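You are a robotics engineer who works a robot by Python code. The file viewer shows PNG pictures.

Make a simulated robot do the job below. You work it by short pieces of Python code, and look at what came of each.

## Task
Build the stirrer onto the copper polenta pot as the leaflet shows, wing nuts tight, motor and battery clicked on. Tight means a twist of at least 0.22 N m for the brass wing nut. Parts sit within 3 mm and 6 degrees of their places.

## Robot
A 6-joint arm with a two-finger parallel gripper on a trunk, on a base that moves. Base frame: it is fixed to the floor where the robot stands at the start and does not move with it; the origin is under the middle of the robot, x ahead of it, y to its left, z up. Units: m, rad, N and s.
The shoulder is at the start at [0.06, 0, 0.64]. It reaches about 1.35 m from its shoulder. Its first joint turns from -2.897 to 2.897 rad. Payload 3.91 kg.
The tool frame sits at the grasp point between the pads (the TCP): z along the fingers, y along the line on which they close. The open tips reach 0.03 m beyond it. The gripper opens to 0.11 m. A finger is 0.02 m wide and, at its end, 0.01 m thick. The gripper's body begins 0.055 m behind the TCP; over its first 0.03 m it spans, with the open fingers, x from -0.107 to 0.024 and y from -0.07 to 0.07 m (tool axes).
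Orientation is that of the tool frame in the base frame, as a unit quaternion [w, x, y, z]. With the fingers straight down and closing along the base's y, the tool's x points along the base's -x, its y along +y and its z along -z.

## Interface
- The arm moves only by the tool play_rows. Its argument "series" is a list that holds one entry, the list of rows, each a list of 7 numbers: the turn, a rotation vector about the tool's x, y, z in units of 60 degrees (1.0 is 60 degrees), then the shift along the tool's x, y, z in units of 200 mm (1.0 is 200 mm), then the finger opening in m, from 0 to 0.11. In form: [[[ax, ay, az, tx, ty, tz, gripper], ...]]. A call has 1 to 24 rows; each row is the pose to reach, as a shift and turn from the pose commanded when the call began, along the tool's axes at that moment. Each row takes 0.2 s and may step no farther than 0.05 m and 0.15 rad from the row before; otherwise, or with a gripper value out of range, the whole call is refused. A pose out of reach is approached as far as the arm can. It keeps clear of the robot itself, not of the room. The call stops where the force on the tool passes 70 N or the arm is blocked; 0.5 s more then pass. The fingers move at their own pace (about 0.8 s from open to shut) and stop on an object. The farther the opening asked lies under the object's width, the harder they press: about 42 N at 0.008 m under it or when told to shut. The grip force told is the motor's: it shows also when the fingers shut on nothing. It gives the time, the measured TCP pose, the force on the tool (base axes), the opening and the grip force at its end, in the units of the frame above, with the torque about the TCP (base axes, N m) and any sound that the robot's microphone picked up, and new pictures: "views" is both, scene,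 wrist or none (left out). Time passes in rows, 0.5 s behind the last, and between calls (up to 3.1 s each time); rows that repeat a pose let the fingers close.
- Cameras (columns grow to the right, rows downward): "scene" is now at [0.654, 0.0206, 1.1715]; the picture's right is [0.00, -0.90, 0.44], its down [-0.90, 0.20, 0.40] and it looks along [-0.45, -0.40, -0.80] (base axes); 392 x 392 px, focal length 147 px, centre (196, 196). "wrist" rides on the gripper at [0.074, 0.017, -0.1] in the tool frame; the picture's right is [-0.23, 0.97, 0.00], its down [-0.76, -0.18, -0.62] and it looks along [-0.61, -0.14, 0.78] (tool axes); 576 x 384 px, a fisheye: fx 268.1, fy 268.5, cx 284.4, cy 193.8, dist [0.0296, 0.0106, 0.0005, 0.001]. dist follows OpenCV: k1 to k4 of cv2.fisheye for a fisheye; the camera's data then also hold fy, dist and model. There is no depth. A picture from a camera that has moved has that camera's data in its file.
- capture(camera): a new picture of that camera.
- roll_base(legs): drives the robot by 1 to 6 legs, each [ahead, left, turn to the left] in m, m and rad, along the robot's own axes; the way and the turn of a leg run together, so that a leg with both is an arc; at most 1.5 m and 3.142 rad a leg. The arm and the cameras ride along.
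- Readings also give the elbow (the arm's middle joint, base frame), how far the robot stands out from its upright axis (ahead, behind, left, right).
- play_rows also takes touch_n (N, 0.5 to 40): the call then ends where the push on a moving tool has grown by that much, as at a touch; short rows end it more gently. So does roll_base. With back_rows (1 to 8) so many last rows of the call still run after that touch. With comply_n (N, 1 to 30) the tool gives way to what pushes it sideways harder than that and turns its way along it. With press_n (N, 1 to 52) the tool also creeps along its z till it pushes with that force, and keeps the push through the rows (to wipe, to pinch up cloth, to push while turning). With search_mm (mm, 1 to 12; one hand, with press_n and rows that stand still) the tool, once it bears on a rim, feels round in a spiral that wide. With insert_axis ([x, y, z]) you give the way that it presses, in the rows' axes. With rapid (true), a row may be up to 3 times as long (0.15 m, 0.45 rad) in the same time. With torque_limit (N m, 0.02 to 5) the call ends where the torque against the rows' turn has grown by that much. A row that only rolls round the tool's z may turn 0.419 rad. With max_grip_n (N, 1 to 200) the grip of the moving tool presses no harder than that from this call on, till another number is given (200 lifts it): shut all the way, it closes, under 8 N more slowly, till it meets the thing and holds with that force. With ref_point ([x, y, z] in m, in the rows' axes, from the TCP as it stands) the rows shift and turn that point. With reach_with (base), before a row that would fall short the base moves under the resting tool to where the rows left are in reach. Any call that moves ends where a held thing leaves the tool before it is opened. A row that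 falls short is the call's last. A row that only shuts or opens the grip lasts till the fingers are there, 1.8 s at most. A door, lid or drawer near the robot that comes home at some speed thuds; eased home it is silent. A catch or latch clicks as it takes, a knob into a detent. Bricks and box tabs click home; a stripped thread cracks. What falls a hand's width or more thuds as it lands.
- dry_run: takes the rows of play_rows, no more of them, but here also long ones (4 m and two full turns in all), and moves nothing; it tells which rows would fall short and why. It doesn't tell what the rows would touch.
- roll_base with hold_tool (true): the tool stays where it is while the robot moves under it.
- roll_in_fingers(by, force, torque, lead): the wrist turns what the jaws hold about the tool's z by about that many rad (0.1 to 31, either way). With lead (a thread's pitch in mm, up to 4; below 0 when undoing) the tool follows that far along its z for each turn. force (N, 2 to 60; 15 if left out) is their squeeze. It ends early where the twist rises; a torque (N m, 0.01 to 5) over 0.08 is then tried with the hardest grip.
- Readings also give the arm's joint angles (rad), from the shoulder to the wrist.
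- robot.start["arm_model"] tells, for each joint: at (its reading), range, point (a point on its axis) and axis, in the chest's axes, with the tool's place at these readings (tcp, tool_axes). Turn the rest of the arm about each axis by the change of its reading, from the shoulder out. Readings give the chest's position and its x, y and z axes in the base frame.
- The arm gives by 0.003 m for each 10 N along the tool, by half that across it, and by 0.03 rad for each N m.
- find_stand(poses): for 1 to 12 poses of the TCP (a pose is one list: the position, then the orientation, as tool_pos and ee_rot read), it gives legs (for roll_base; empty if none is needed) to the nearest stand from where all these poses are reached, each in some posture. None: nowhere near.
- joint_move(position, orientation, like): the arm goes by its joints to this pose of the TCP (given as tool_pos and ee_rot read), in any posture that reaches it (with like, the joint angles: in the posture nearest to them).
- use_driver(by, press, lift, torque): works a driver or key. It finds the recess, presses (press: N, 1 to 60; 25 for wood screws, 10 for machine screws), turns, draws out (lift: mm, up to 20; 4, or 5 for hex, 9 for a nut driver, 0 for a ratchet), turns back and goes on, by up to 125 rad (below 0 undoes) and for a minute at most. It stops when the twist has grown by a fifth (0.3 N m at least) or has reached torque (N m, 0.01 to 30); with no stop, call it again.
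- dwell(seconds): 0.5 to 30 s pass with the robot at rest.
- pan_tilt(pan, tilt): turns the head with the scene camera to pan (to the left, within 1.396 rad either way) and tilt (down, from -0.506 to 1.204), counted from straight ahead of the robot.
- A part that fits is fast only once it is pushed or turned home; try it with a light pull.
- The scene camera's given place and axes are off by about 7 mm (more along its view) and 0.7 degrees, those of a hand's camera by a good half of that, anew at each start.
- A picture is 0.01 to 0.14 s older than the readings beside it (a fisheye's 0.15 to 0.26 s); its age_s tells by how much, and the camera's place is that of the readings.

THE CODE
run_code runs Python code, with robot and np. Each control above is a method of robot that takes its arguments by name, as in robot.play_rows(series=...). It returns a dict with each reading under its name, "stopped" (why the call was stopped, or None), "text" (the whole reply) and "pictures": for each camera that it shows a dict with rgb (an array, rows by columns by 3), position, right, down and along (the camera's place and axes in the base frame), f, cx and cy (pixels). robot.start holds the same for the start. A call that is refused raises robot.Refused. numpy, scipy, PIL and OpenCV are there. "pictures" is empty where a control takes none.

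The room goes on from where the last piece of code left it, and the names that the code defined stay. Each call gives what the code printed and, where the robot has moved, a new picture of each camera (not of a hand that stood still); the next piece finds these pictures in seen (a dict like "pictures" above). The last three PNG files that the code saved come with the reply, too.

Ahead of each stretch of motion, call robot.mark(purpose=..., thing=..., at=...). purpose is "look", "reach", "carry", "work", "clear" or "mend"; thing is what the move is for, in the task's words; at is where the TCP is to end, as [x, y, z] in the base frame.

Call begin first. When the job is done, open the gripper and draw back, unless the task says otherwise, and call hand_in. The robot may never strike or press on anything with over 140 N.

Request:
begin()

```text
The code runs in /workdir/runs/start0.
time_s: 0.0
tool_pos: [0.5905, 0.0634, 1.1308]
ee_rot: [0.0, 0.0, 1.0, 0.0]
ft_force: [0.2, -0.2, 0.3]
torque: [0.0, 0.0, -0.02]
width: 0.1102
grip_force: 0.0
joint angles: [-0.122, -0.093, 0.0, 1.559, 0.0, 1.672, 0.12]
elbow: [0.0554, -0.0047, 1.2373]
robot x, y, heading: [0.0016, 0.0049, 0.001]
stands out: [0.703, 0.305, 0.305, 0.305]
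chest position: [0.0619, 0.0011, 0.6403]
chest axes: [[1.0, 0.0, -0.0025], [0.0, 1.0, -0.0002], [0.0025, 0.0002, 1.0]]
head pan, tilt: [-0.459, 0.463]
at 0 s; pictures: scene, wrist
```

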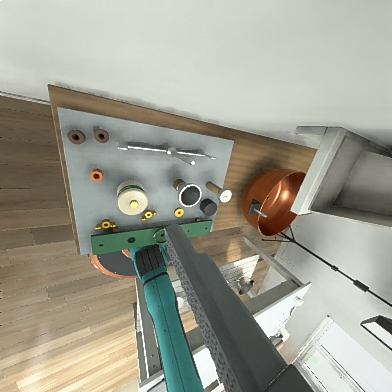

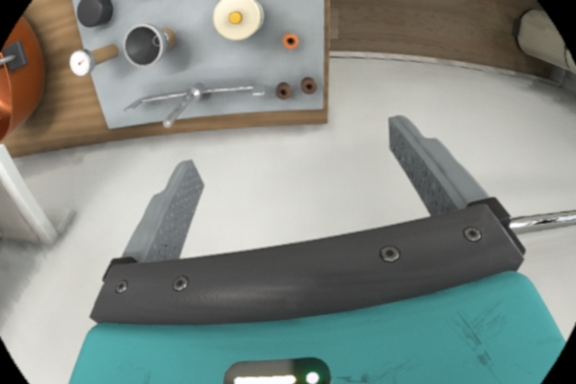

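```python
from PIL import Image
import cv2
s=robot.start
for k,v in s.items():
    if k!='pictures': print(k,v)
for c,p in s['pictures'].items():
    print(c,{k:v for k,v in p.items() if k!='rgb'})
    im=Image.fromarray(p['rgb']); im=im.resize((im.width*3,im.height*3),Image.LANCZOS); im.save(c+'0.png')
```

```text
stopped None
text time_s: 0.0
tool_pos: [0.5905, 0.0634, 1.1308]
ee_rot: [0.0, 0.0, 1.0, 0.0]
ft_force: [0.2, -0.2, 0.3]
torque: [0.0, 0.0, -0.02]
width: 0.1102
grip_force: 0.0
joint angles: [-0.122, -0.093, 0.0, 1.559, 0.0, 1.672, 0.12]
elbow: [0.0554, -0.0047, 1.2373]
robot x, y, heading: [0.0016, 0.0049, 0.001]
stands out: [0.703, 0.305, 0.305, 0.305]
chest position: [0.0619, 0.0011, 0.6403]
chest axes: [[1.0, 0.0, -0.0025], [0.0, 1.0, -0.0002], [0.0025, 0.0002, 1.0]]
head pan, tilt: [-0.459, 0.463]
time_s 0.0
tool_pos [0.5905, 0.0634, 1.1308]
ee_rot [0.0, 0.0, 1.0, 0.0]
ft_force [0.2, -0.2, 0.3]
torque [0.0, 0.0, -0.02]
width 0.1102
grip_force 0.0
joint angles [-0.122, -0.093, 0.0, 1.559, 0.0, 1.672, 0.12]
elbow [0.0554, -0.0047, 1.2373]
robot x, y, heading [0.0016, 0.0049, 0.001]
stands out [0.703, 0.305, 0.305, 0.305]
chest position [0.0619, 0.0011, 0.6403]
chest axes [[1.0, 0.0, -0.0025], [0.0, 1.0, -0.0002], [0.0025, 0.0002, 1.0]]
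head pan, tilt [-0.459, 0.463]
arm_model {'at': [-0.1213, -0.09215, 0.0, 1.5591, -0.00035, 1.6729, 0.12078], 'range': [[-2.86234, 2.86234], [-1.46608, 2.05949], [0.0, 0.0], [0.03491, 2.56563], [-2.86234, 2.86234], [-2.00713, 2.00713], [-3.00197, 3.00197]], 'point': [[-0.0012, -0.0001, -0.1493], [-0.0016, -0.0001, 0.0007], [-0.0183, -0.0021, 0.1777], [-0.0116, -0.0013, 0.5952], [0.1563, 0.0192, 0.6598], [0.5236, 0.064, 0.6993], [0.5239, 0.064, 0.6293]], 'axis': [[0.0025, 0.0002, -1.0], [-0.121, 0.9926, -0.0001], [0.0, 0.0, 0.0], [-0.121, 0.9926, -0.0001], [0.987, 0.1204, 0.1062], [-0.121, 0.9927, -0.0005], [0.0044, 0.0001, -1.0]], 'slides': [False, False, False, False, False, False, False], 'tcp': [0.5245, 0.064, 0.4943], 'tool_axes': [[-1.0, -0.0005, -0.0044], [-0.0005, 1.0, 0.0001], [0.0044, 0.0001, -1.0]]}
scene {'position': array([0.654 , 0.0206, 1.1715]), 'right': array([ 7.000e-04, -8.965e-01,  4.431e-01]), 'down': array([-0.895 ,  0.1971,  0.4001]), 'along': array([-0.446 , -0.3969, -0.8022]), 'f': 146.6, 'cx': 196.0, 'cy': 196.0, 'age_s': 0.021}
wrist {'position': array([0.5166, 0.081 , 1.2324]), 'right': array([0.2273, 0.9739, 0.0012]), 'down': array([ 0.7618, -0.1786,  0.6228]), 'along': array([ 0.6067, -0.1407, -0.7824]), 'f': 268.1, 'cx': 284.4, 'cy': 193.8, 'fy': 268.5, 'dist': array([0.0296, 0.0106, 0.0005, 0.001 ]), 'model': 'fisheye', 'age_s': 0.174}
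at 0 s; pictures: scene0.png, wrist0.png
```

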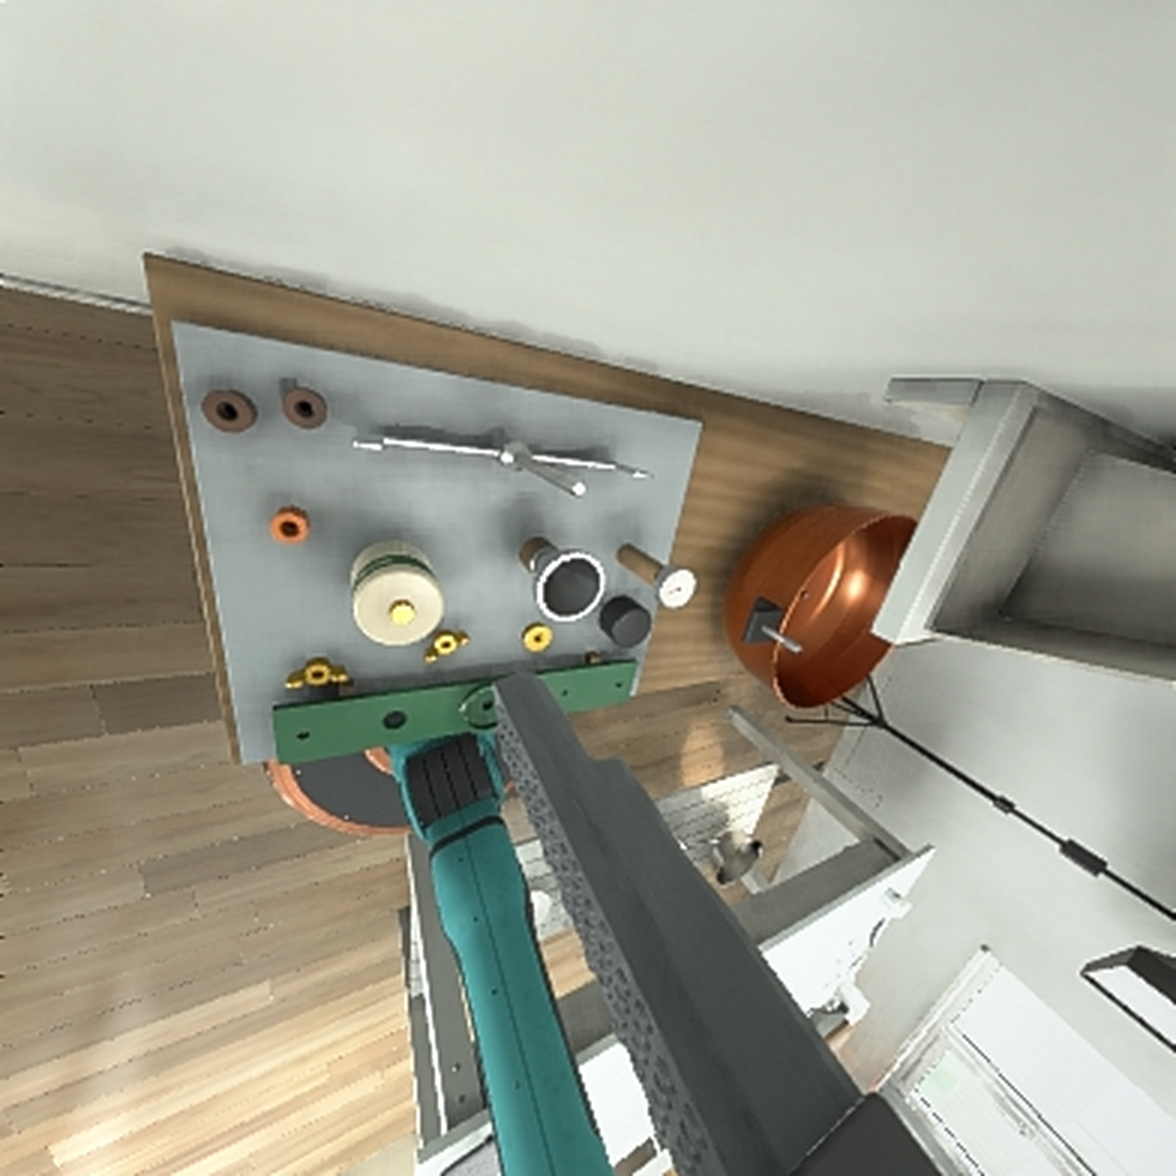

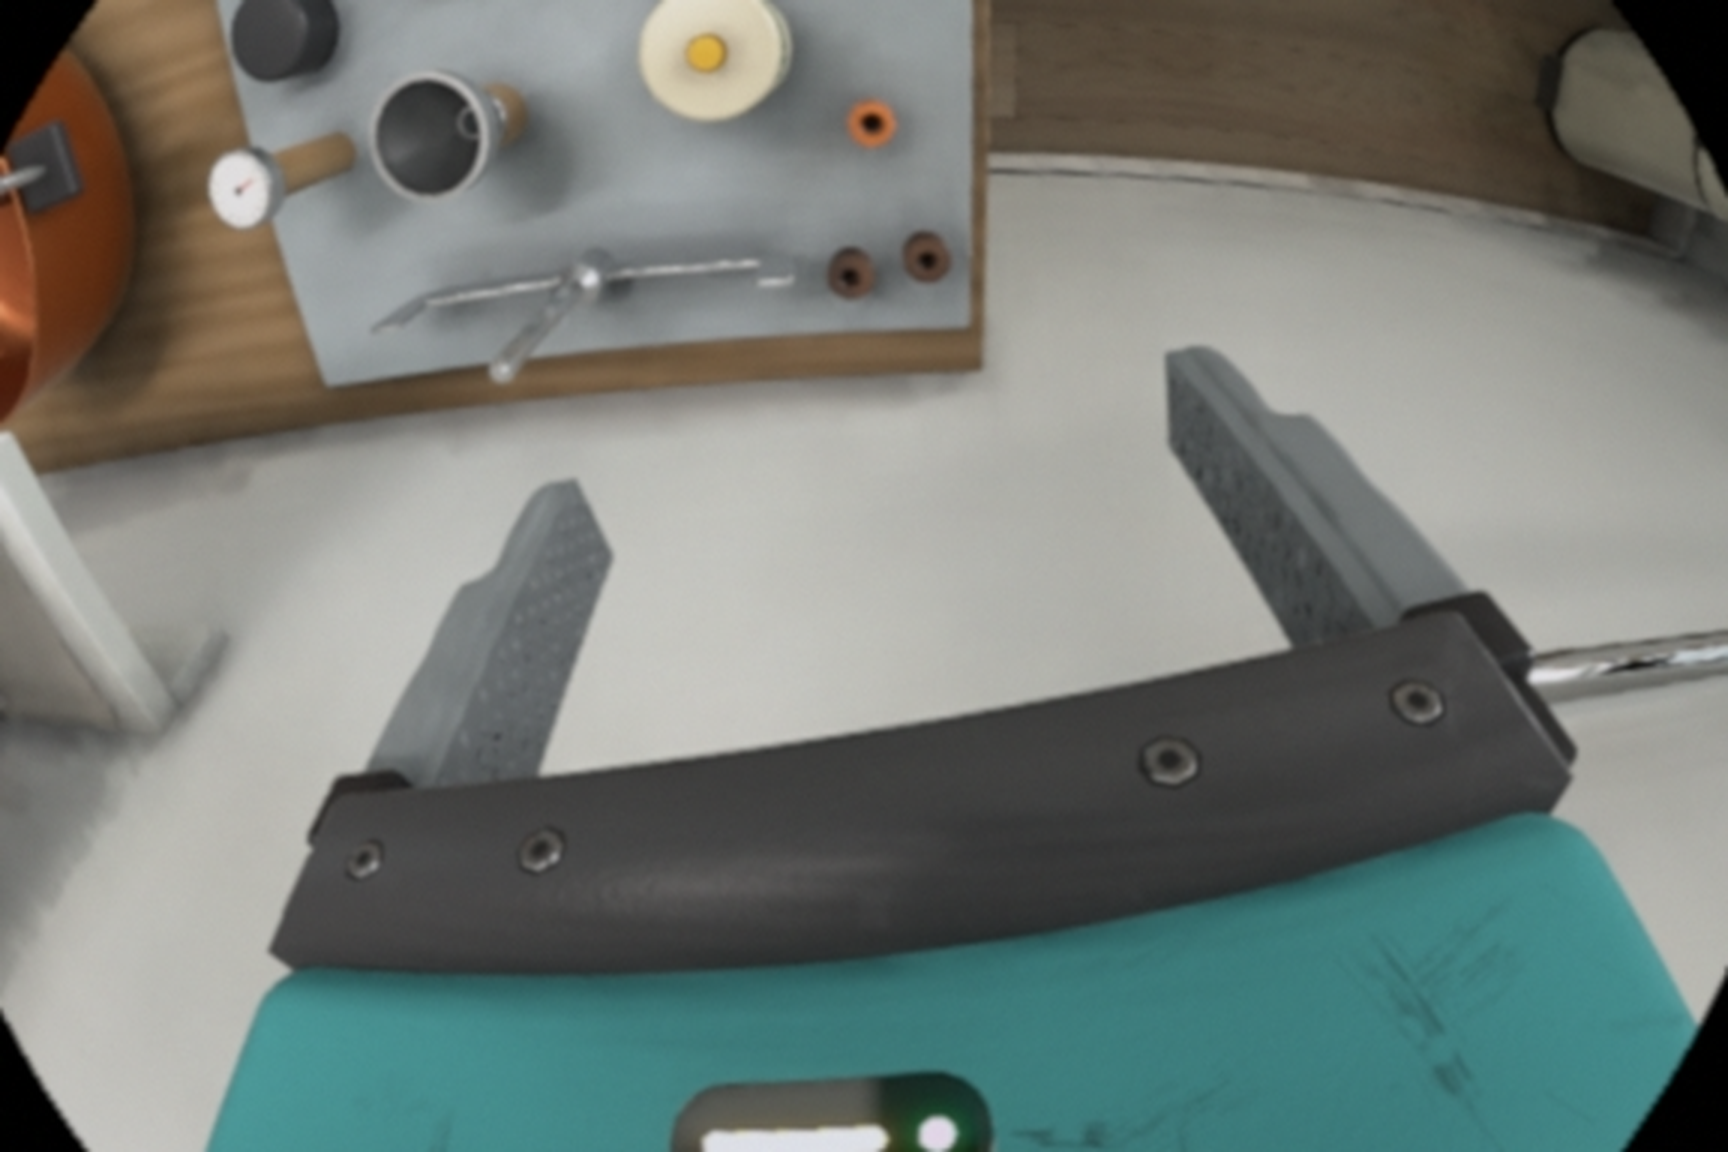

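```python
from scipy.spatial.transform import Rotation as Rot
def ray(p,u,v):
    if p.get('model')=='fisheye':
        x=(u-p['cx'])/p['f']; y=(v-p['cy'])/p['fy']; rd=np.hypot(x,y); k=p['dist']; th=rd
        for _ in range(20):
            fth=th*(1+k[0]*th**2+k[1]*th**4+k[2]*th**6+k[3]*th**8)-rd
            th-=fth/(1+3*k[0]*th**2+5*k[1]*th**4+7*k[2]*th**6+9*k[3]*th**8)
        s=np.sin(th)/max(rd,1e-9); d=np.array([x*s,y*s,np.cos(th)])
    else:
        d=np.array([(u-p['cx'])/p['f'],(v-p['cy'])/p['f'],1.])
    w=d[0]*np.array(p['right'])+d[1]*np.array(p['down'])+d[2]*np.array(p['along'])
    return np.array(p['position']),w/np.linalg.norm(w)
def proj(p,X):
    X=np.asarray(X,float); D=X-np.array(p['position'])
    x=D@np.array(p['right']); y=D@np.array(p['down']); z=D@np.array(p['along'])
    if p.get('model')=='fisheye':
        r=np.hypot(x,y); th=np.arctan2(r,z); k=p['dist']
        rd=th*(1+k[0]*th**2+k[1]*th**4+k[2]*th**6+k[3]*th**8); s=rd/np.maximum(r,1e-9)
        return np.stack([p['cx']+p['f']*x*s,p['cy']+p['fy']*y*s],-1)
    z=np.where(z>1e-4,z,1e-4)
    return np.stack([p['cx']+p['f']*x/z,p['cy']+p['f']*y/z],-1)
def tri(rays):
    A=np.zeros((3,3));b=np.zeros(3)
    for o,d in rays:
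        M=np.eye(3)-np.outer(d,d);A+=M;b+=M@o
    X=np.linalg.solve(A,b)
    return X,[round(float(np.linalg.norm(np.cross(X-o,d))),4) for o,d in rays]
def onz(p,u,v,z):
    o,d=ray(p,u,v); return o+d*(z-o[2])/d[2]
np.set_printoptions(precision=4,suppress=True)
S0=s['pictures']['scene'];W0=s['pictures']['wrist']
F={'tcorner':((146,255),(982,370)),'mat1':((172,321),(969,326)),'mat2':((702,422),(327,385)),'btn':((402,612),(706,52)),'orange':((290,527),(871,122)),'br1':((228,411),(927,259)),'br2':((304,408),(850,275)),'shaft':((579,489),(502,370)),'thermo':((677,589),(240,189)),'funnel':((570,585),(430,135))}
for k,(a,b) in F.items():
    print(k,*tri([ray(S0,a[0]/3,a[1]/3),ray(W0,b[0]/3,b[1]/3)]))
print([m for m in dir(robot) if not m.startswith('_')])
```

```text
tcorner [0.7102 0.1078 0.8076] [0.0042, 0.0042]
mat1 [0.6791 0.1045 0.8159] [0.0037, 0.0037]
mat2 [ 0.6084 -0.2771  0.8191] [0.0015, 0.0015]
btn [0.5089 0.0207 0.8863] [0.0023, 0.0023]
orange [0.56   0.0772 0.83  ] [0.0028, 0.0028]
br1 [0.6331 0.0894 0.8316] [0.003, 0.003]
br2 [0.6332 0.0502 0.8322] [0.0023, 0.0023]
shaft [ 0.5968 -0.0776  0.9591] [0.0014, 0.0014]
thermo [ 0.4836 -0.2001  0.9016] [0.0011, 0.0011]
funnel [ 0.5014 -0.1047  0.8859] [0.0002, 0.0002]
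['Refused', 'start']
at 0 s; pictures: none, as the robot has not moved
```

```python
from PIL import ImageDraw
def ortho(p,z,xr,yr,res=0.001,name='o.png',grid=0.05):
    # image up = +x, left = +y
    xs=np.arange(xr[1],xr[0],-res); ys=np.arange(yr[1],yr[0],-res)
    Y,X=np.meshgrid(ys,xs); P=np.stack([X,Y,np.full_like(X,z)],-1)
    uv=proj(p,P).astype(np.float32)
    im=cv2.remap(p['rgb'],uv[...,0]-PO,uv[...,1]-PO,cv2.INTER_CUBIC)
    im=Image.fromarray(im); d=ImageDraw.Draw(im)
    if grid:
        for x in np.arange(np.ceil(xr[0]/grid)*grid,xr[1],grid):
            r=(xr[1]-x)/res; d.line([(0,r),(12,r)],fill=(255,0,0)); d.text((14,r-5),'%.3f'%x,fill=(255,0,0))
            for y in np.arange(np.ceil(yr[0]/grid)*grid,yr[1],grid):
                c=(yr[1]-y)/res; d.line([(c-2,r),(c+2,r)],fill=(255,0,0)); d.line([(c,r-2),(c,r+2)],fill=(255,0,0))
        for y in np.arange(np.ceil(yr[0]/grid)*grid,yr[1],grid):
            c=(yr[1]-y)/res; d.line([(c,0),(c,12)],fill=(255,0,0)); d.text((c-14,14),'%.3f'%y,fill=(255,0,0))
    if name: im.save(name)
    return im
PO=0.5
ortho(S0,0.815,(0.1,0.9),(-0.9,0.3),0.001,'o.png',0.1)
def crop(p,box,k=6,name='c.png'):
    im=Image.fromarray(p['rgb']).crop(box); im=im.resize((int(im.width*k),int(im.height*k)),Image.BICUBIC)
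    if name: im.save(name)
    return im
crop(S0,(50,90,250,270),7,'c.png')
crop(S0,(220,100,392,300),6,'c2.png')
```

```text
at 0 s; pictures: o.png, c.png, c2.png
```

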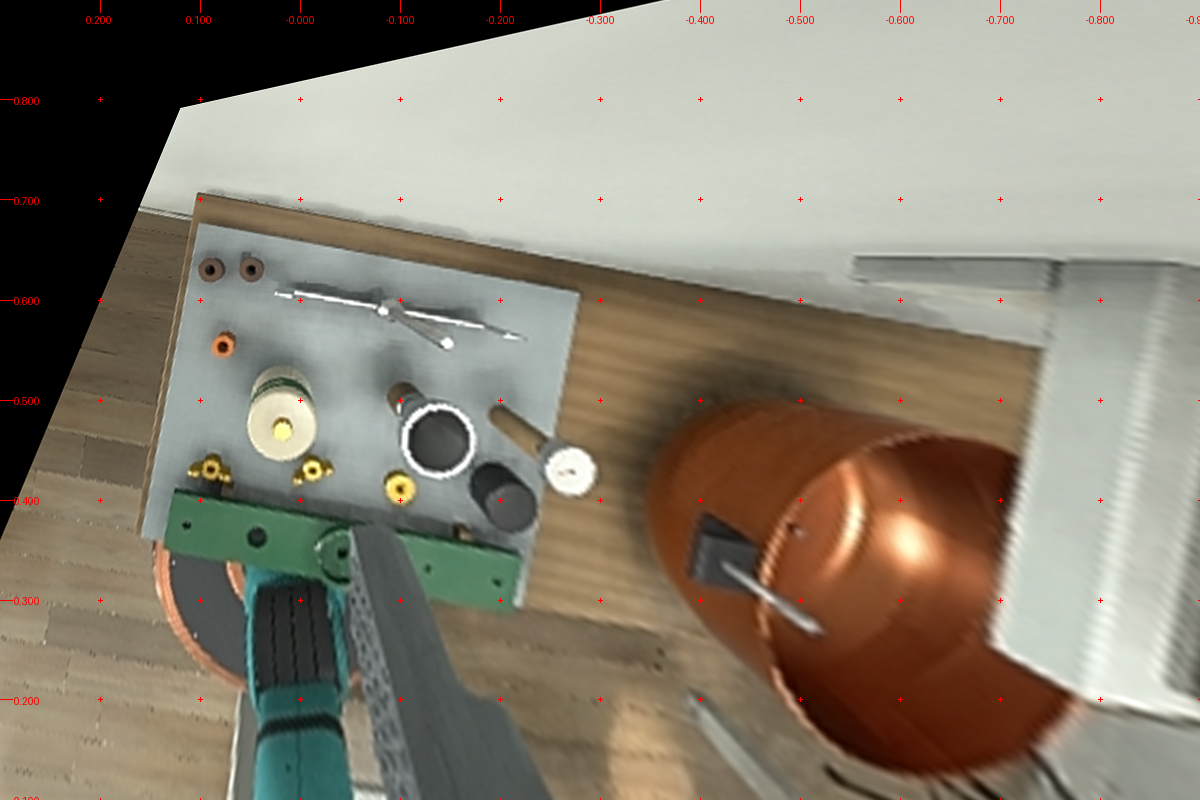

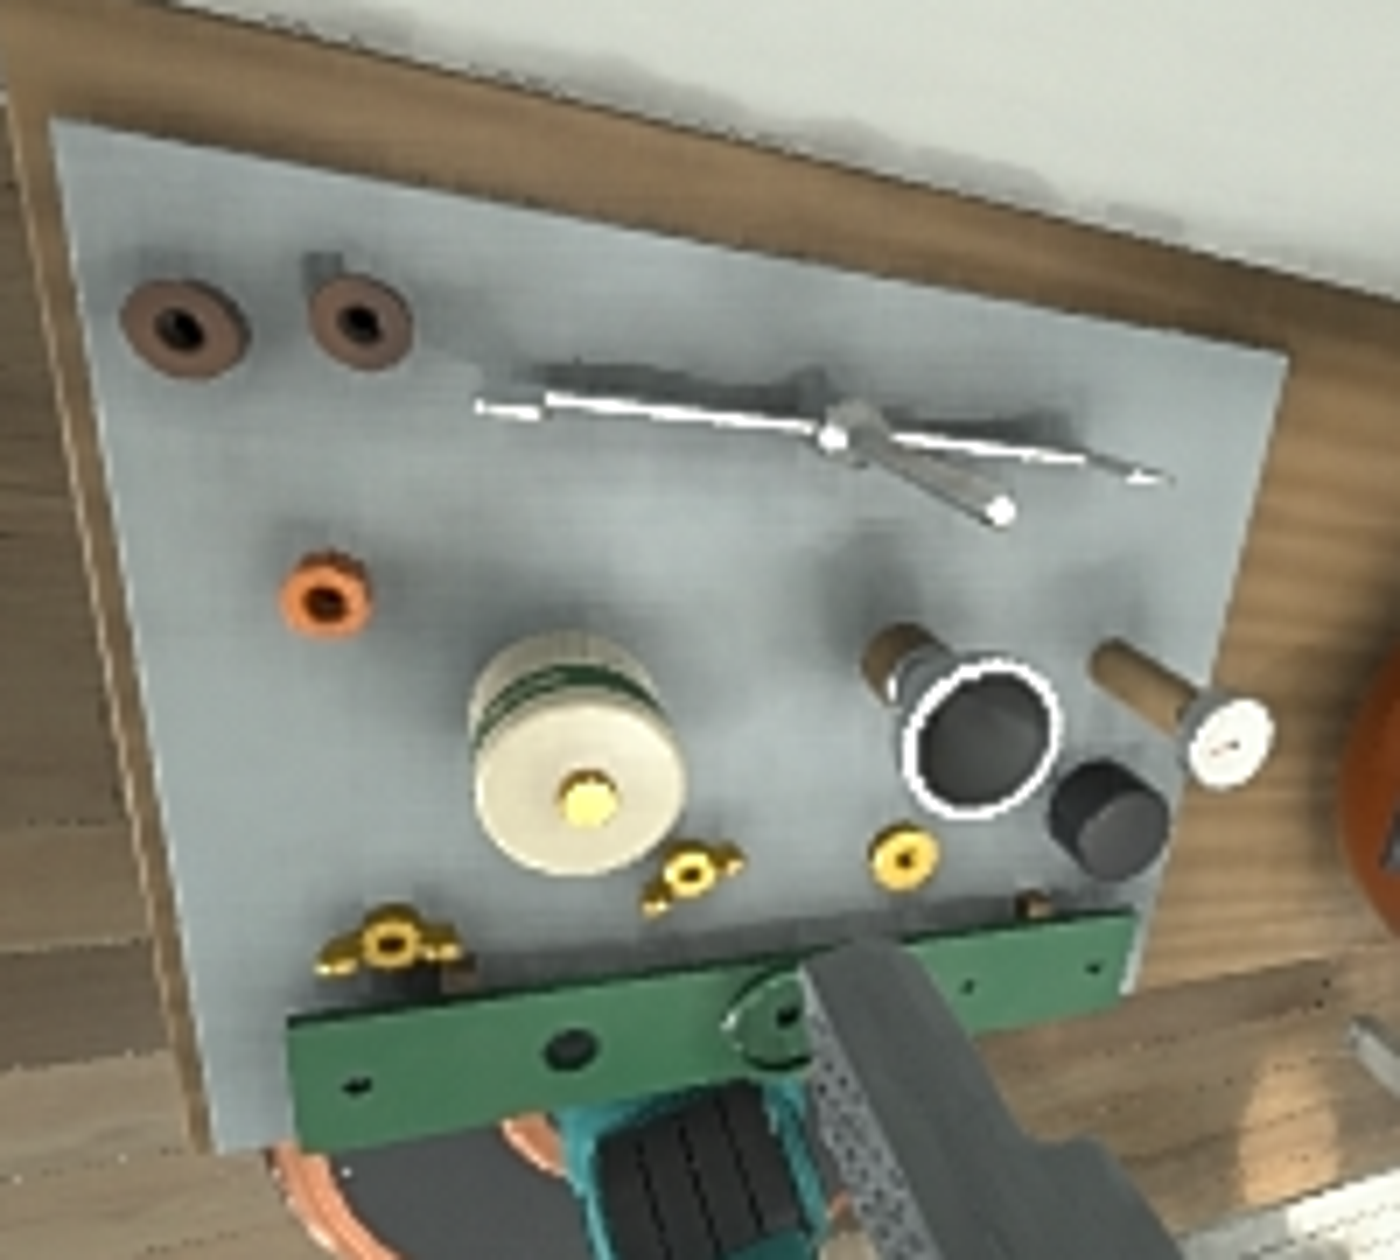

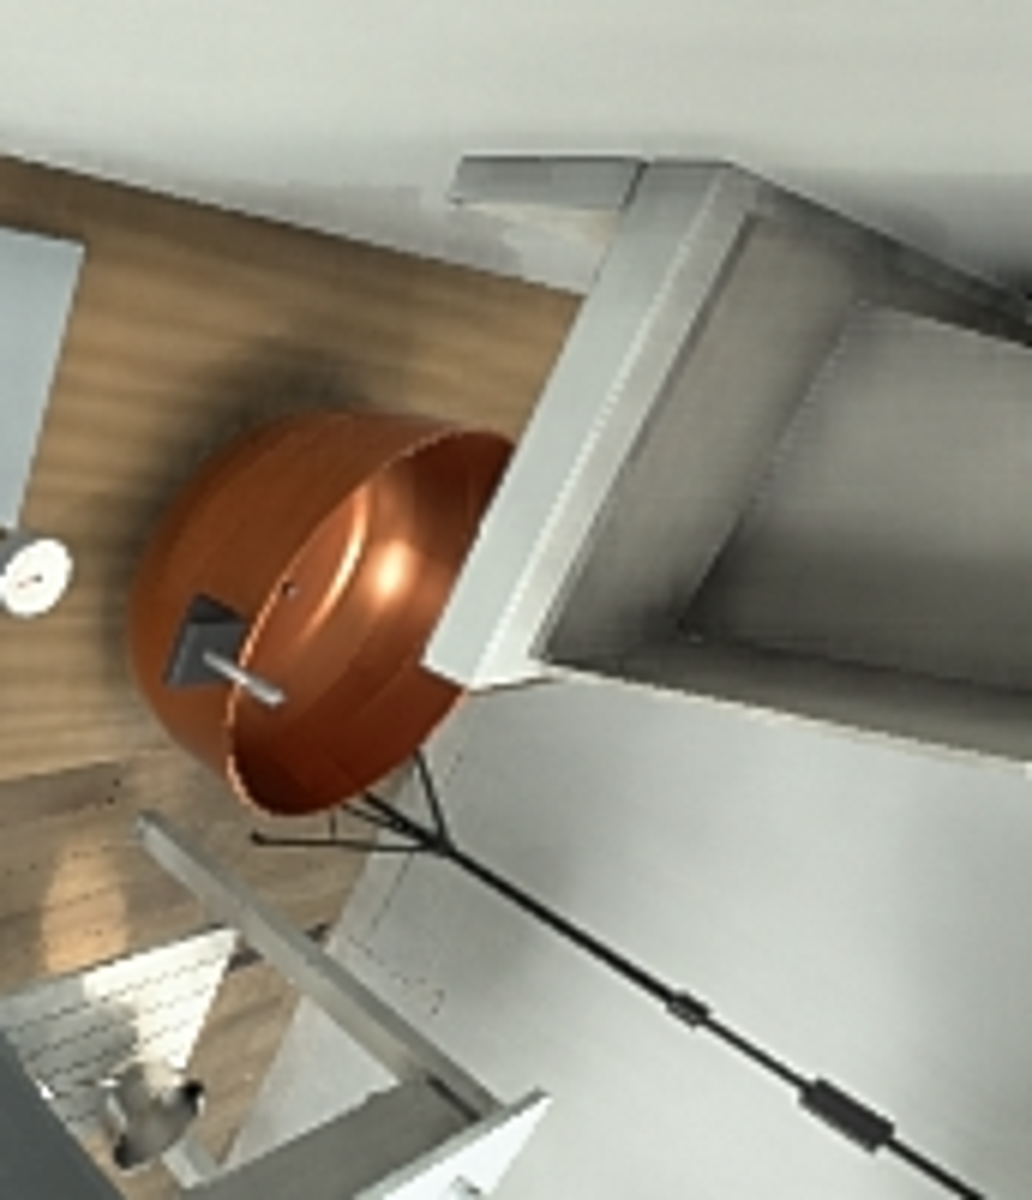

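```python
F={'brk':((890,382),(226,634)),'wall_lo':((984,380),(175,712)),'wall_hi':((1022,381),(152,731)),'front_lo':((872,632),(12,437)),'front_hi':((897,645),(-10,445))}
for k,(a,b) in F.items():
    print(k,*tri([ray(S0,a[0]/3,a[1]/3),ray(W0,b[0]/3,b[1]/3)]))
F={'lug1':((759,598),(28,213)),'lug2':((743,642),(66,121)),'lug3':((750,609),(79,190)),'studbase':((764,629),(45,174))}
for k,(a,b) in F.items():
    print(k,*tri([ray(S0,a[0]/3,a[1]/3),ray(W0,b[0]/3,b[1]/3)]))
crop(W0,(0,0,120,300),4,'c.png')
import inspect
print(type(robot))
```

```text
brk [ 0.6482 -0.2368  1.0151] [0.0028, 0.0028]
wall_lo [ 0.6503 -0.2378  1.0587] [0.0048, 0.0048]
wall_hi [ 0.6502 -0.2471  1.0687] [0.0047, 0.0047]
front_lo [ 0.5229 -0.2157  1.0569] [0.0028, 0.0028]
front_hi [ 0.5207 -0.2176  1.0676] [0.0005, 0.0005]
lug1 [ 0.4289 -0.3431  0.8878] [0.0163, 0.0163]
lug2 [ 0.4015 -0.2923  0.9003] [0.0, 0.0]
lug3 [ 0.4356 -0.3029  0.8974] [0.004, 0.004]
studbase [ 0.4206 -0.3059  0.9137] [0.0019, 0.0019]
<class '__main__.Robot'>
at 0 s; pictures: c.png
```

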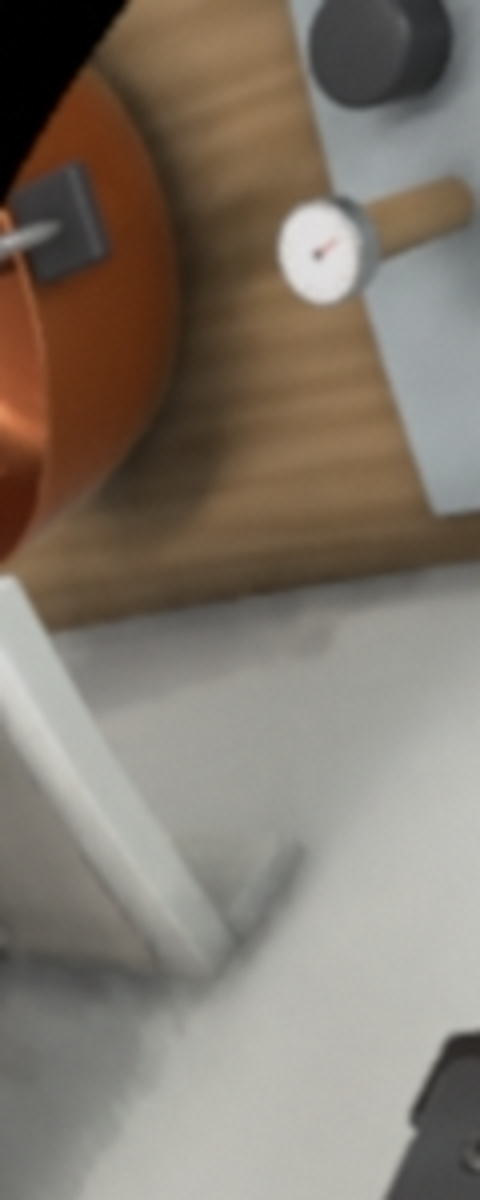

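```python
robot.mark(purpose="look",thing="leaflet",at=[0.5905,0.0634,1.1308])
r=robot.pan_tilt(pan=-1.2,tilt=0.463)
print(r['text'])
S1=r['pictures']['scene']; print({k:v for k,v in S1.items() if k!='rgb'})
crop(S1,(0,0,392,392),3,'c.png')
```

```text
time_s: 1.5
tool_pos: [0.5906, 0.0636, 1.1306]
ee_rot: [-0.001, 0.0, 1.0, 0.0]
ft_force: [-0.2, -0.5, -0.2]
torque: [-0.01, -0.01, 0.02]
width: 0.1102
grip_force: 0.0
joint angles: [-0.122, -0.091, 0.0, 1.559, 0.0, 1.674, 0.12]
elbow: [0.0554, -0.0047, 1.2373]
robot x, y, heading: [0.0016, 0.0049, 0.001]
stands out: [0.703, 0.305, 0.305, 0.305]
chest position: [0.0619, 0.0011, 0.6403]
chest axes: [[1.0, 0.0, -0.0025], [0.0, 1.0, -0.0002], [0.0025, 0.0002, 1.0]]
head pan, tilt: [-1.201, 0.463]
{'position': array([ 0.6543, -0.0277,  1.2244]), 'right': array([ 0.0017, -0.3604,  0.9328]), 'down': array([-0.8951,  0.4153,  0.1621]), 'along': array([-0.4459, -0.8352, -0.3218]), 'f': 146.6, 'cx': 196.0, 'cy': 196.0, 'age_s': 0.045}
at 1 s; pictures: scene, wrist, c.png
```

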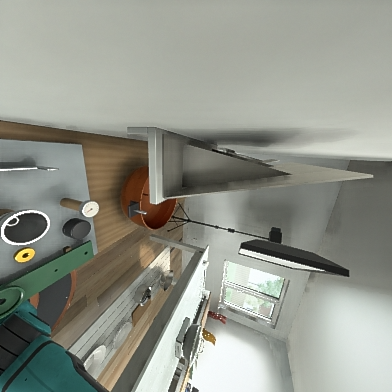

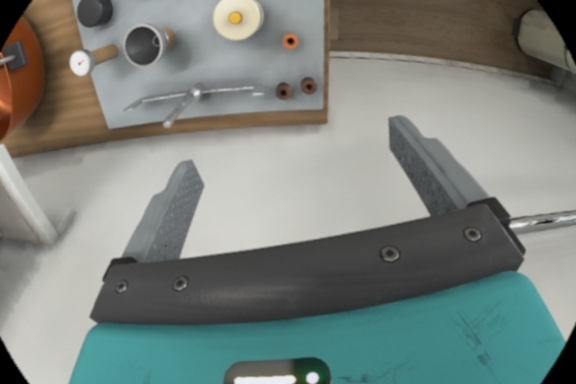

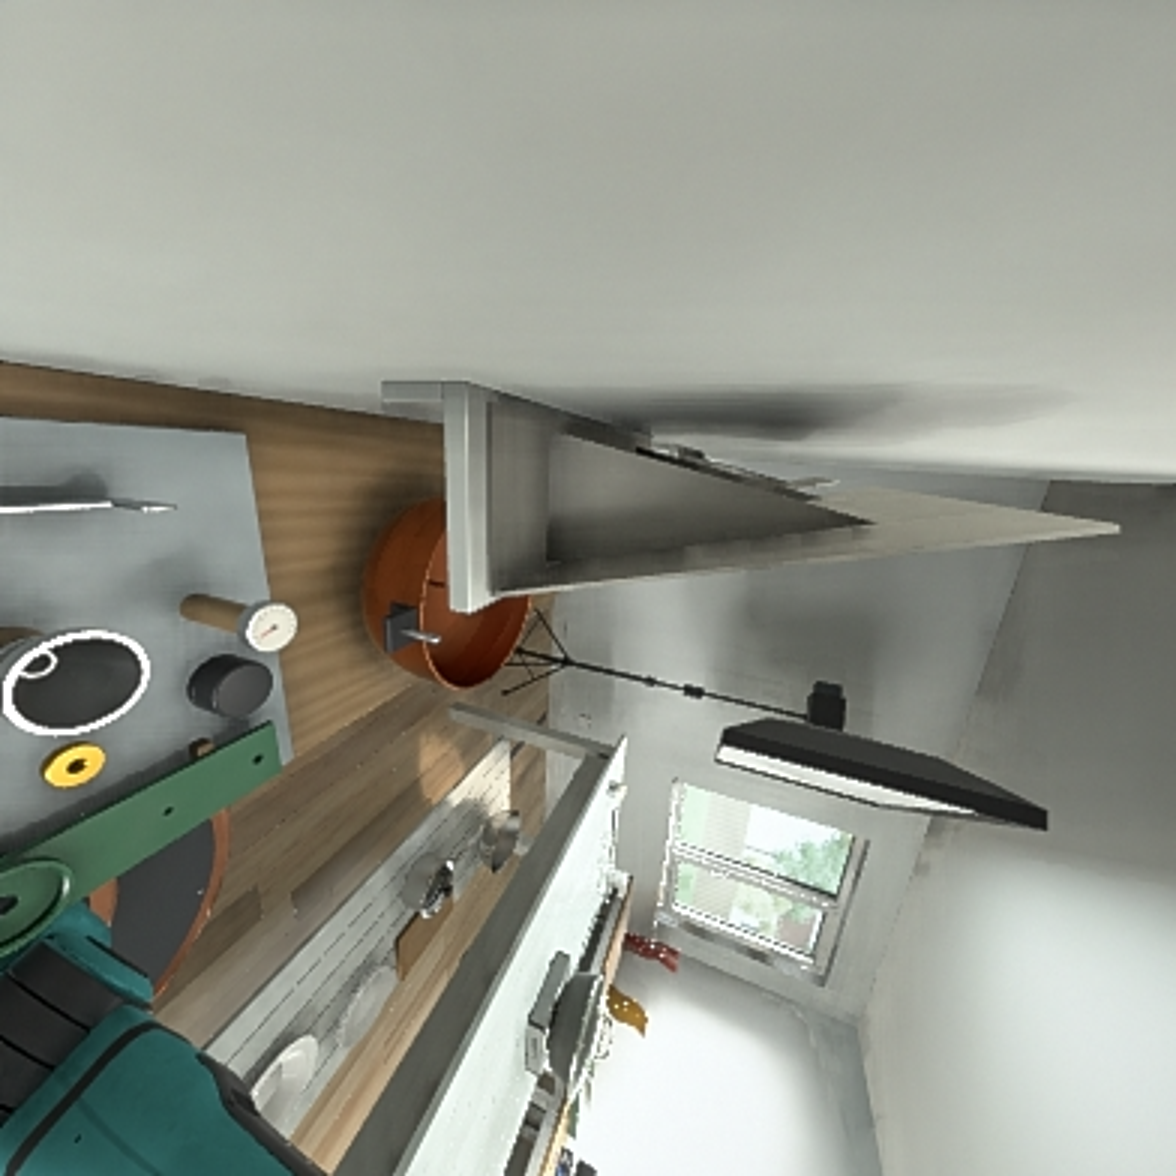

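```python
for k,(a,b,c) in {'brk':((890,382),(226,634),(384,382)),'wall_lo':((984,380),(175,712),(444,381)),'front_lo':((872,632),(12,437),(451,609)),'mat2':((702,422),(327,385),(245,434)),'thermo':((677,589),(240,189),(272,627)),'stud':((764,629),(45,174),(405,633))}.items():
    print(k,*tri([ray(S0,a[0]/3,a[1]/3),ray(W0,b[0]/3,b[1]/3),ray(S1,c[0]/3,c[1]/3)]),tri([ray(S0,a[0]/3,a[1]/3),ray(S1,c[0]/3,c[1]/3)]))
for k,(a,c) in {'studtop':((800,649),(439,640)),'bhole':((619,685),(258,759)),'brass':((537,637),(74,765)),'batt':((628,625),(243,687)),'mat3':((636,696),(292,760))}.items():
    print(k,*tri([ray(S0,a[0]/3,a[1]/3),ray(S1,c[0]/3,c[1]/3)]))
a=onz(S0,172/3,321/3,.817);b=onz(S0,702/3,422/3,.817);print(np.degrees(np.arctan2((a-b)[0],(a-b)[1])))
a=onz(W0,969/3,326/3,.817);b=onz(W0,327/3,385/3,.817);print(np.degrees(np.arctan2((a-b)[0],(a-b)[1])))
TA=np.radians(-10.4); N=np.array([np.cos(TA),np.sin(TA),0]); U=np.array([-np.sin(TA),np.cos(TA),0]); Z=np.array([0,0,1.])
def onplane(p,u,v,P,n):
    o,d=ray(p,u,v); return o+d*((np.array(P)-o)@n)/(d@n)
for uv in [(1118,527),(495,595),(870,521)]:
    print(onplane(S1,uv[0]/3,uv[1]/3,[.52,-.225,1.07],U))
```

```text
brk [ 0.6485 -0.2429  1.0129] [0.0042, 0.0023, 0.0033] (array([ 0.6468, -0.2697,  0.9914]), [0.0002, 0.0002])
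wall_lo [ 0.6498 -0.2394  1.0589] [0.0056, 0.0042, 0.0023] (array([ 0.6484, -0.2661,  1.0406]), [0.0007, 0.0007])
front_lo [ 0.5219 -0.2182  1.0571] [0.0041, 0.0019, 0.0029] (array([ 0.5075, -0.2398,  1.042 ]), [0.0007, 0.0007])
mat2 [ 0.6074 -0.2818  0.8162] [0.0033, 0.0017, 0.0041] (array([ 0.6016, -0.3108,  0.7768]), [0.0015, 0.0015])
thermo [ 0.4819 -0.2035  0.8997] [0.0027, 0.0014, 0.0033] (array([ 0.4658, -0.2214,  0.8734]), [0.0005, 0.0005])
stud [ 0.4182 -0.3099  0.9134] [0.0042, 0.0019, 0.0051] (array([ 0.3852, -0.3513,  0.8753]), [0.0017, 0.0017])
studtop [ 0.3923 -0.345   0.9286] [0.0017, 0.0017]
bhole [ 0.3012 -0.2073  0.7978] [0.0006, 0.0006]
brass [ 0.3916 -0.1087  0.7845] [0.0012, 0.0012]
batt [ 0.3689 -0.2308  0.7749] [0.0012, 0.0012]
mat3 [ 0.2655 -0.2387  0.7905] [0.0013, 0.0013]
10.362083216455183
10.447992715885805
[ 0.6031 -0.2403  1.3493]
[ 0.5322 -0.2272  1.0874]
[ 0.5966 -0.2391  1.2715]
at 1 s; pictures: none, as the robot has not moved
```

```python
from scipy.interpolate import PchipInterpolator, CubicSpline
from scipy.spatial.transform import Slerp
import pickle, time
R0=np.diag([-1.,1,-1])
def RY(psi_deg): return Rot.from_euler('z',psi_deg,degrees=True).as_matrix()@R0
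def q2R(q): return Rot.from_quat([q[1],q[2],q[3],q[0]]).as_matrix()
class ST: pass
st=ST(); st.g=0.11; LOG=[]
def upd(r,show=True):
    st.r=r; st.p=np.array(r['tool_pos']); st.R=q2R(r['ee_rot']); st.f=np.array(r['ft_force']); st.t=np.array(r['torque']); st.w=r['width']
    LOG.append({k:v for k,v in r.items() if k!='pictures'})
    if show:
        e=Rot.from_matrix(st.R@R0.T).as_euler('zyx',degrees=True)
        print('t',r['time_s'],'p',st.p,'yaw,ry,rx',e.round(2),'F',st.f,'T',st.t,'w',r['width'],'gf',r['grip_force'],'stop',r['stopped'])
        known=('time_s','tool_pos','ee_rot','ft_force','torque','width','grip_force','joint angles','elbow','robot x','stands out','chest','head pan')
        for l in r['text'].split('\n'):
            if not l.startswith(known): print('   |',l)
    return r
upd(r)
def torows(poses):
    rows=[]
    for p,R,g in poses:
        rv=Rot.from_matrix(st.R.T@R).as_rotvec()/np.radians(60); t=st.R.T@(np.array(p)-st.p)/0.2
        rows.append([float(x) for x in (*rv,*t,min(max(g,0),0.11))])
    return rows
def plan(wps,v=0.04,w=0.13,nmin=2):
    # wps: (pos,R or None,g or None); smooth path with eased ends
    P=[st.p];Rs=[st.R];G=[st.g]
    for p,R,g in wps:
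        P.append(np.array(p,float));Rs.append(Rs[-1] if R is None else R);G.append(G[-1] if g is None else g)
    P=np.array(P); rv=np.array([Rot.from_matrix(st.R.T@R).as_rotvec() for R in Rs])
    seg=np.maximum(np.maximum(np.linalg.norm(np.diff(P,axis=0),axis=1)/v,np.linalg.norm(np.diff(rv,axis=0),axis=1)/w),1e-3)
    T=np.r_[0,np.cumsum(seg)]; f=PchipInterpolator(T,np.c_[P,rv,G])
    tt=np.linspace(0,T[-1],800); X=f(tt)
    ds=np.maximum(np.maximum(np.linalg.norm(np.diff(X[:,:3],axis=0),axis=1)/v,np.linalg.norm(np.diff(X[:,3:6],axis=0),axis=1)/w),1e-7)
    S=np.r_[0,np.cumsum(ds)]; n=nmin
    while True:
        wt=np.ones(n)
        if n>=2: wt[-1]=0.4
        if n>=3: wt[0]=0.5
        if n>=5: wt[-2]=0.75
        if wt.sum()>=S[-1]: break
        n+=1
    ss=np.cumsum(wt)/wt.sum()*S[-1]; X=f(np.interp(ss,S,tt))
    return [(x[:3],st.R@Rot.from_rotvec(x[3:6]).as_matrix(),x[6]) for x in X]
def run(poses,**kw):
    while poses:
        part,poses=poses[:24],poses[24:]
        r=robot.play_rows(series=[torows(part)],**kw); st.g=float(part[-1][2]); upd(r)
        if r['stopped']: break
    return r
def go(wps,v=0.04,w=0.13,**kw): return run(plan(wps,v,w),**kw)
def dry(wps,v=0.04,w=0.13):
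    ps=plan(wps,v,w); n=len(ps)
    if n>24: ps=[ps[i] for i in np.linspace(0,n-1,24).round().astype(int)]
    d=robot.dry_run(series=[torows(ps)]); print(n,'rows;',d['text'])
V={}
def keep(name,pics):
    for c,p in pics.items():
        p=dict(p); p['tp']=st.p.copy(); p['tR']=st.R.copy(); p['head']=tuple(st.r['head pan, tilt']); V[c[0].upper()+name]=p
def snap(name,n=4,cams=('scene','wrist')):
    out={}
    for c in cams:
        ims=[]
        for i in range(n):
            r=robot.capture(camera=c); p=r['pictures'][c]; ims.append(p['rgb'].astype(float))
        p=dict(p); p['rgb']=np.mean(ims,0).round().astype(np.uint8); out[c]=p
    keep(name,out); return r
keep('1',{'scene':S1}); upd(s,False); keep('0',s['pictures']); upd(r,False)
wps=[([0.50,0.04,1.145],RY(15),None),([0.37,-0.08,1.16],RY(50),None),([0.285,-0.475,1.166],RY(102),None)]
dry(wps)
robot.mark(purpose="look",thing="leaflet",at=[0.285,-0.475,1.166])
r=go(wps,v=0.042)
rr=snap('2'); print(rr['text'])
crop(V['S2'],(0,0,392,392),3,None).rotate(90).save('c.png')
```

```text
t 1.5 p [0.5906 0.0636 1.1306] yaw,ry,rx [ 0.    0.11 -0.  ] F [-0.2 -0.5 -0.2] T [-0.01 -0.01  0.02] w 0.1102 gf 0.0 stop None
19 rows; every row is in reach
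t 6.5 p [ 0.2836 -0.473   1.1665] yaw,ry,rx [101.93  -0.25  -0.06] F [-0.5 -0.3  0.5] T [-0.01 -0.05 -0.01] w 0.1102 gf 0.1 stop None
   | joints allow a turn about the tool's z of: [5.76, 0.0]
taken
at 6 s; pictures: scene, wrist, c.png
```

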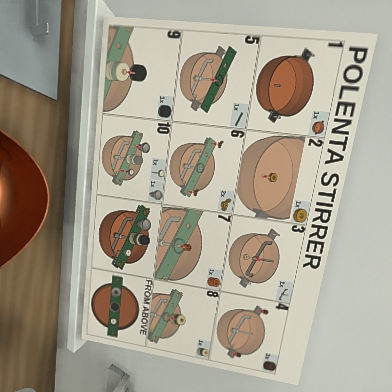

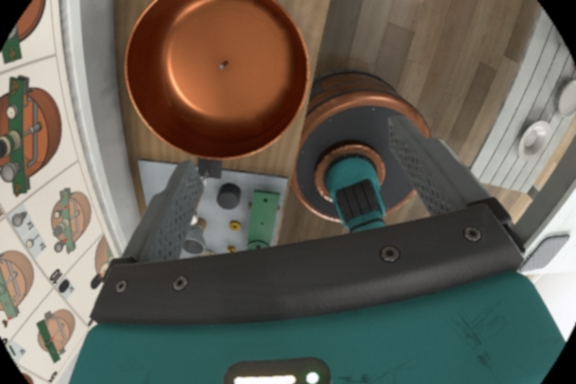

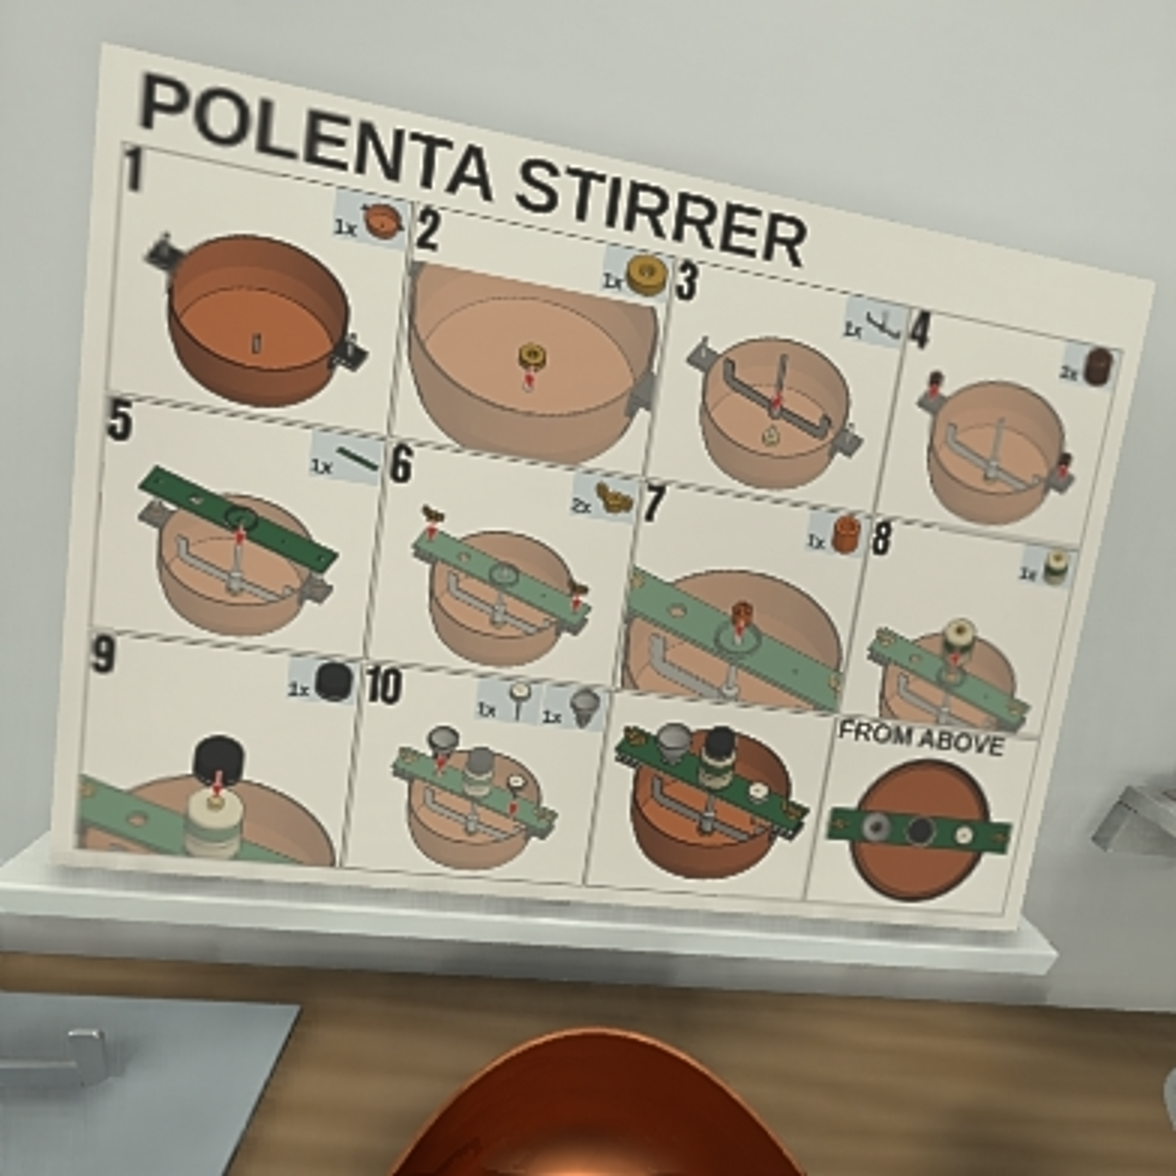

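```python
print(st.r['joint angles'])
rr=snap('2',n=12)
src=np.float32([[102,43],[1155,281],[1018,932],[50,862]])/3-0.5
Wd,Hd=2400,1920
H=cv2.getPerspectiveTransform(src,np.float32([[0,0],[Wd,0],[Wd,Hd],[0,Hd]]))
L=cv2.warpPerspective(V['S2']['rgb'],H,(Wd,Hd),flags=cv2.INTER_LANCZOS4)
Image.fromarray(L[200:820]).resize((1920,496),Image.LANCZOS).save('a.png')
Image.fromarray(L[740:1360]).resize((1920,496),Image.LANCZOS).save('b.png')
Image.fromarray(L[1290:1910]).resize((1920,496),Image.LANCZOS).save('c.png')
```

```text
[1.131, -0.098, 0.0, 1.497, 0.005, 1.737, -2.909]
at 6 s; pictures: a.png, b.png, c.png
```

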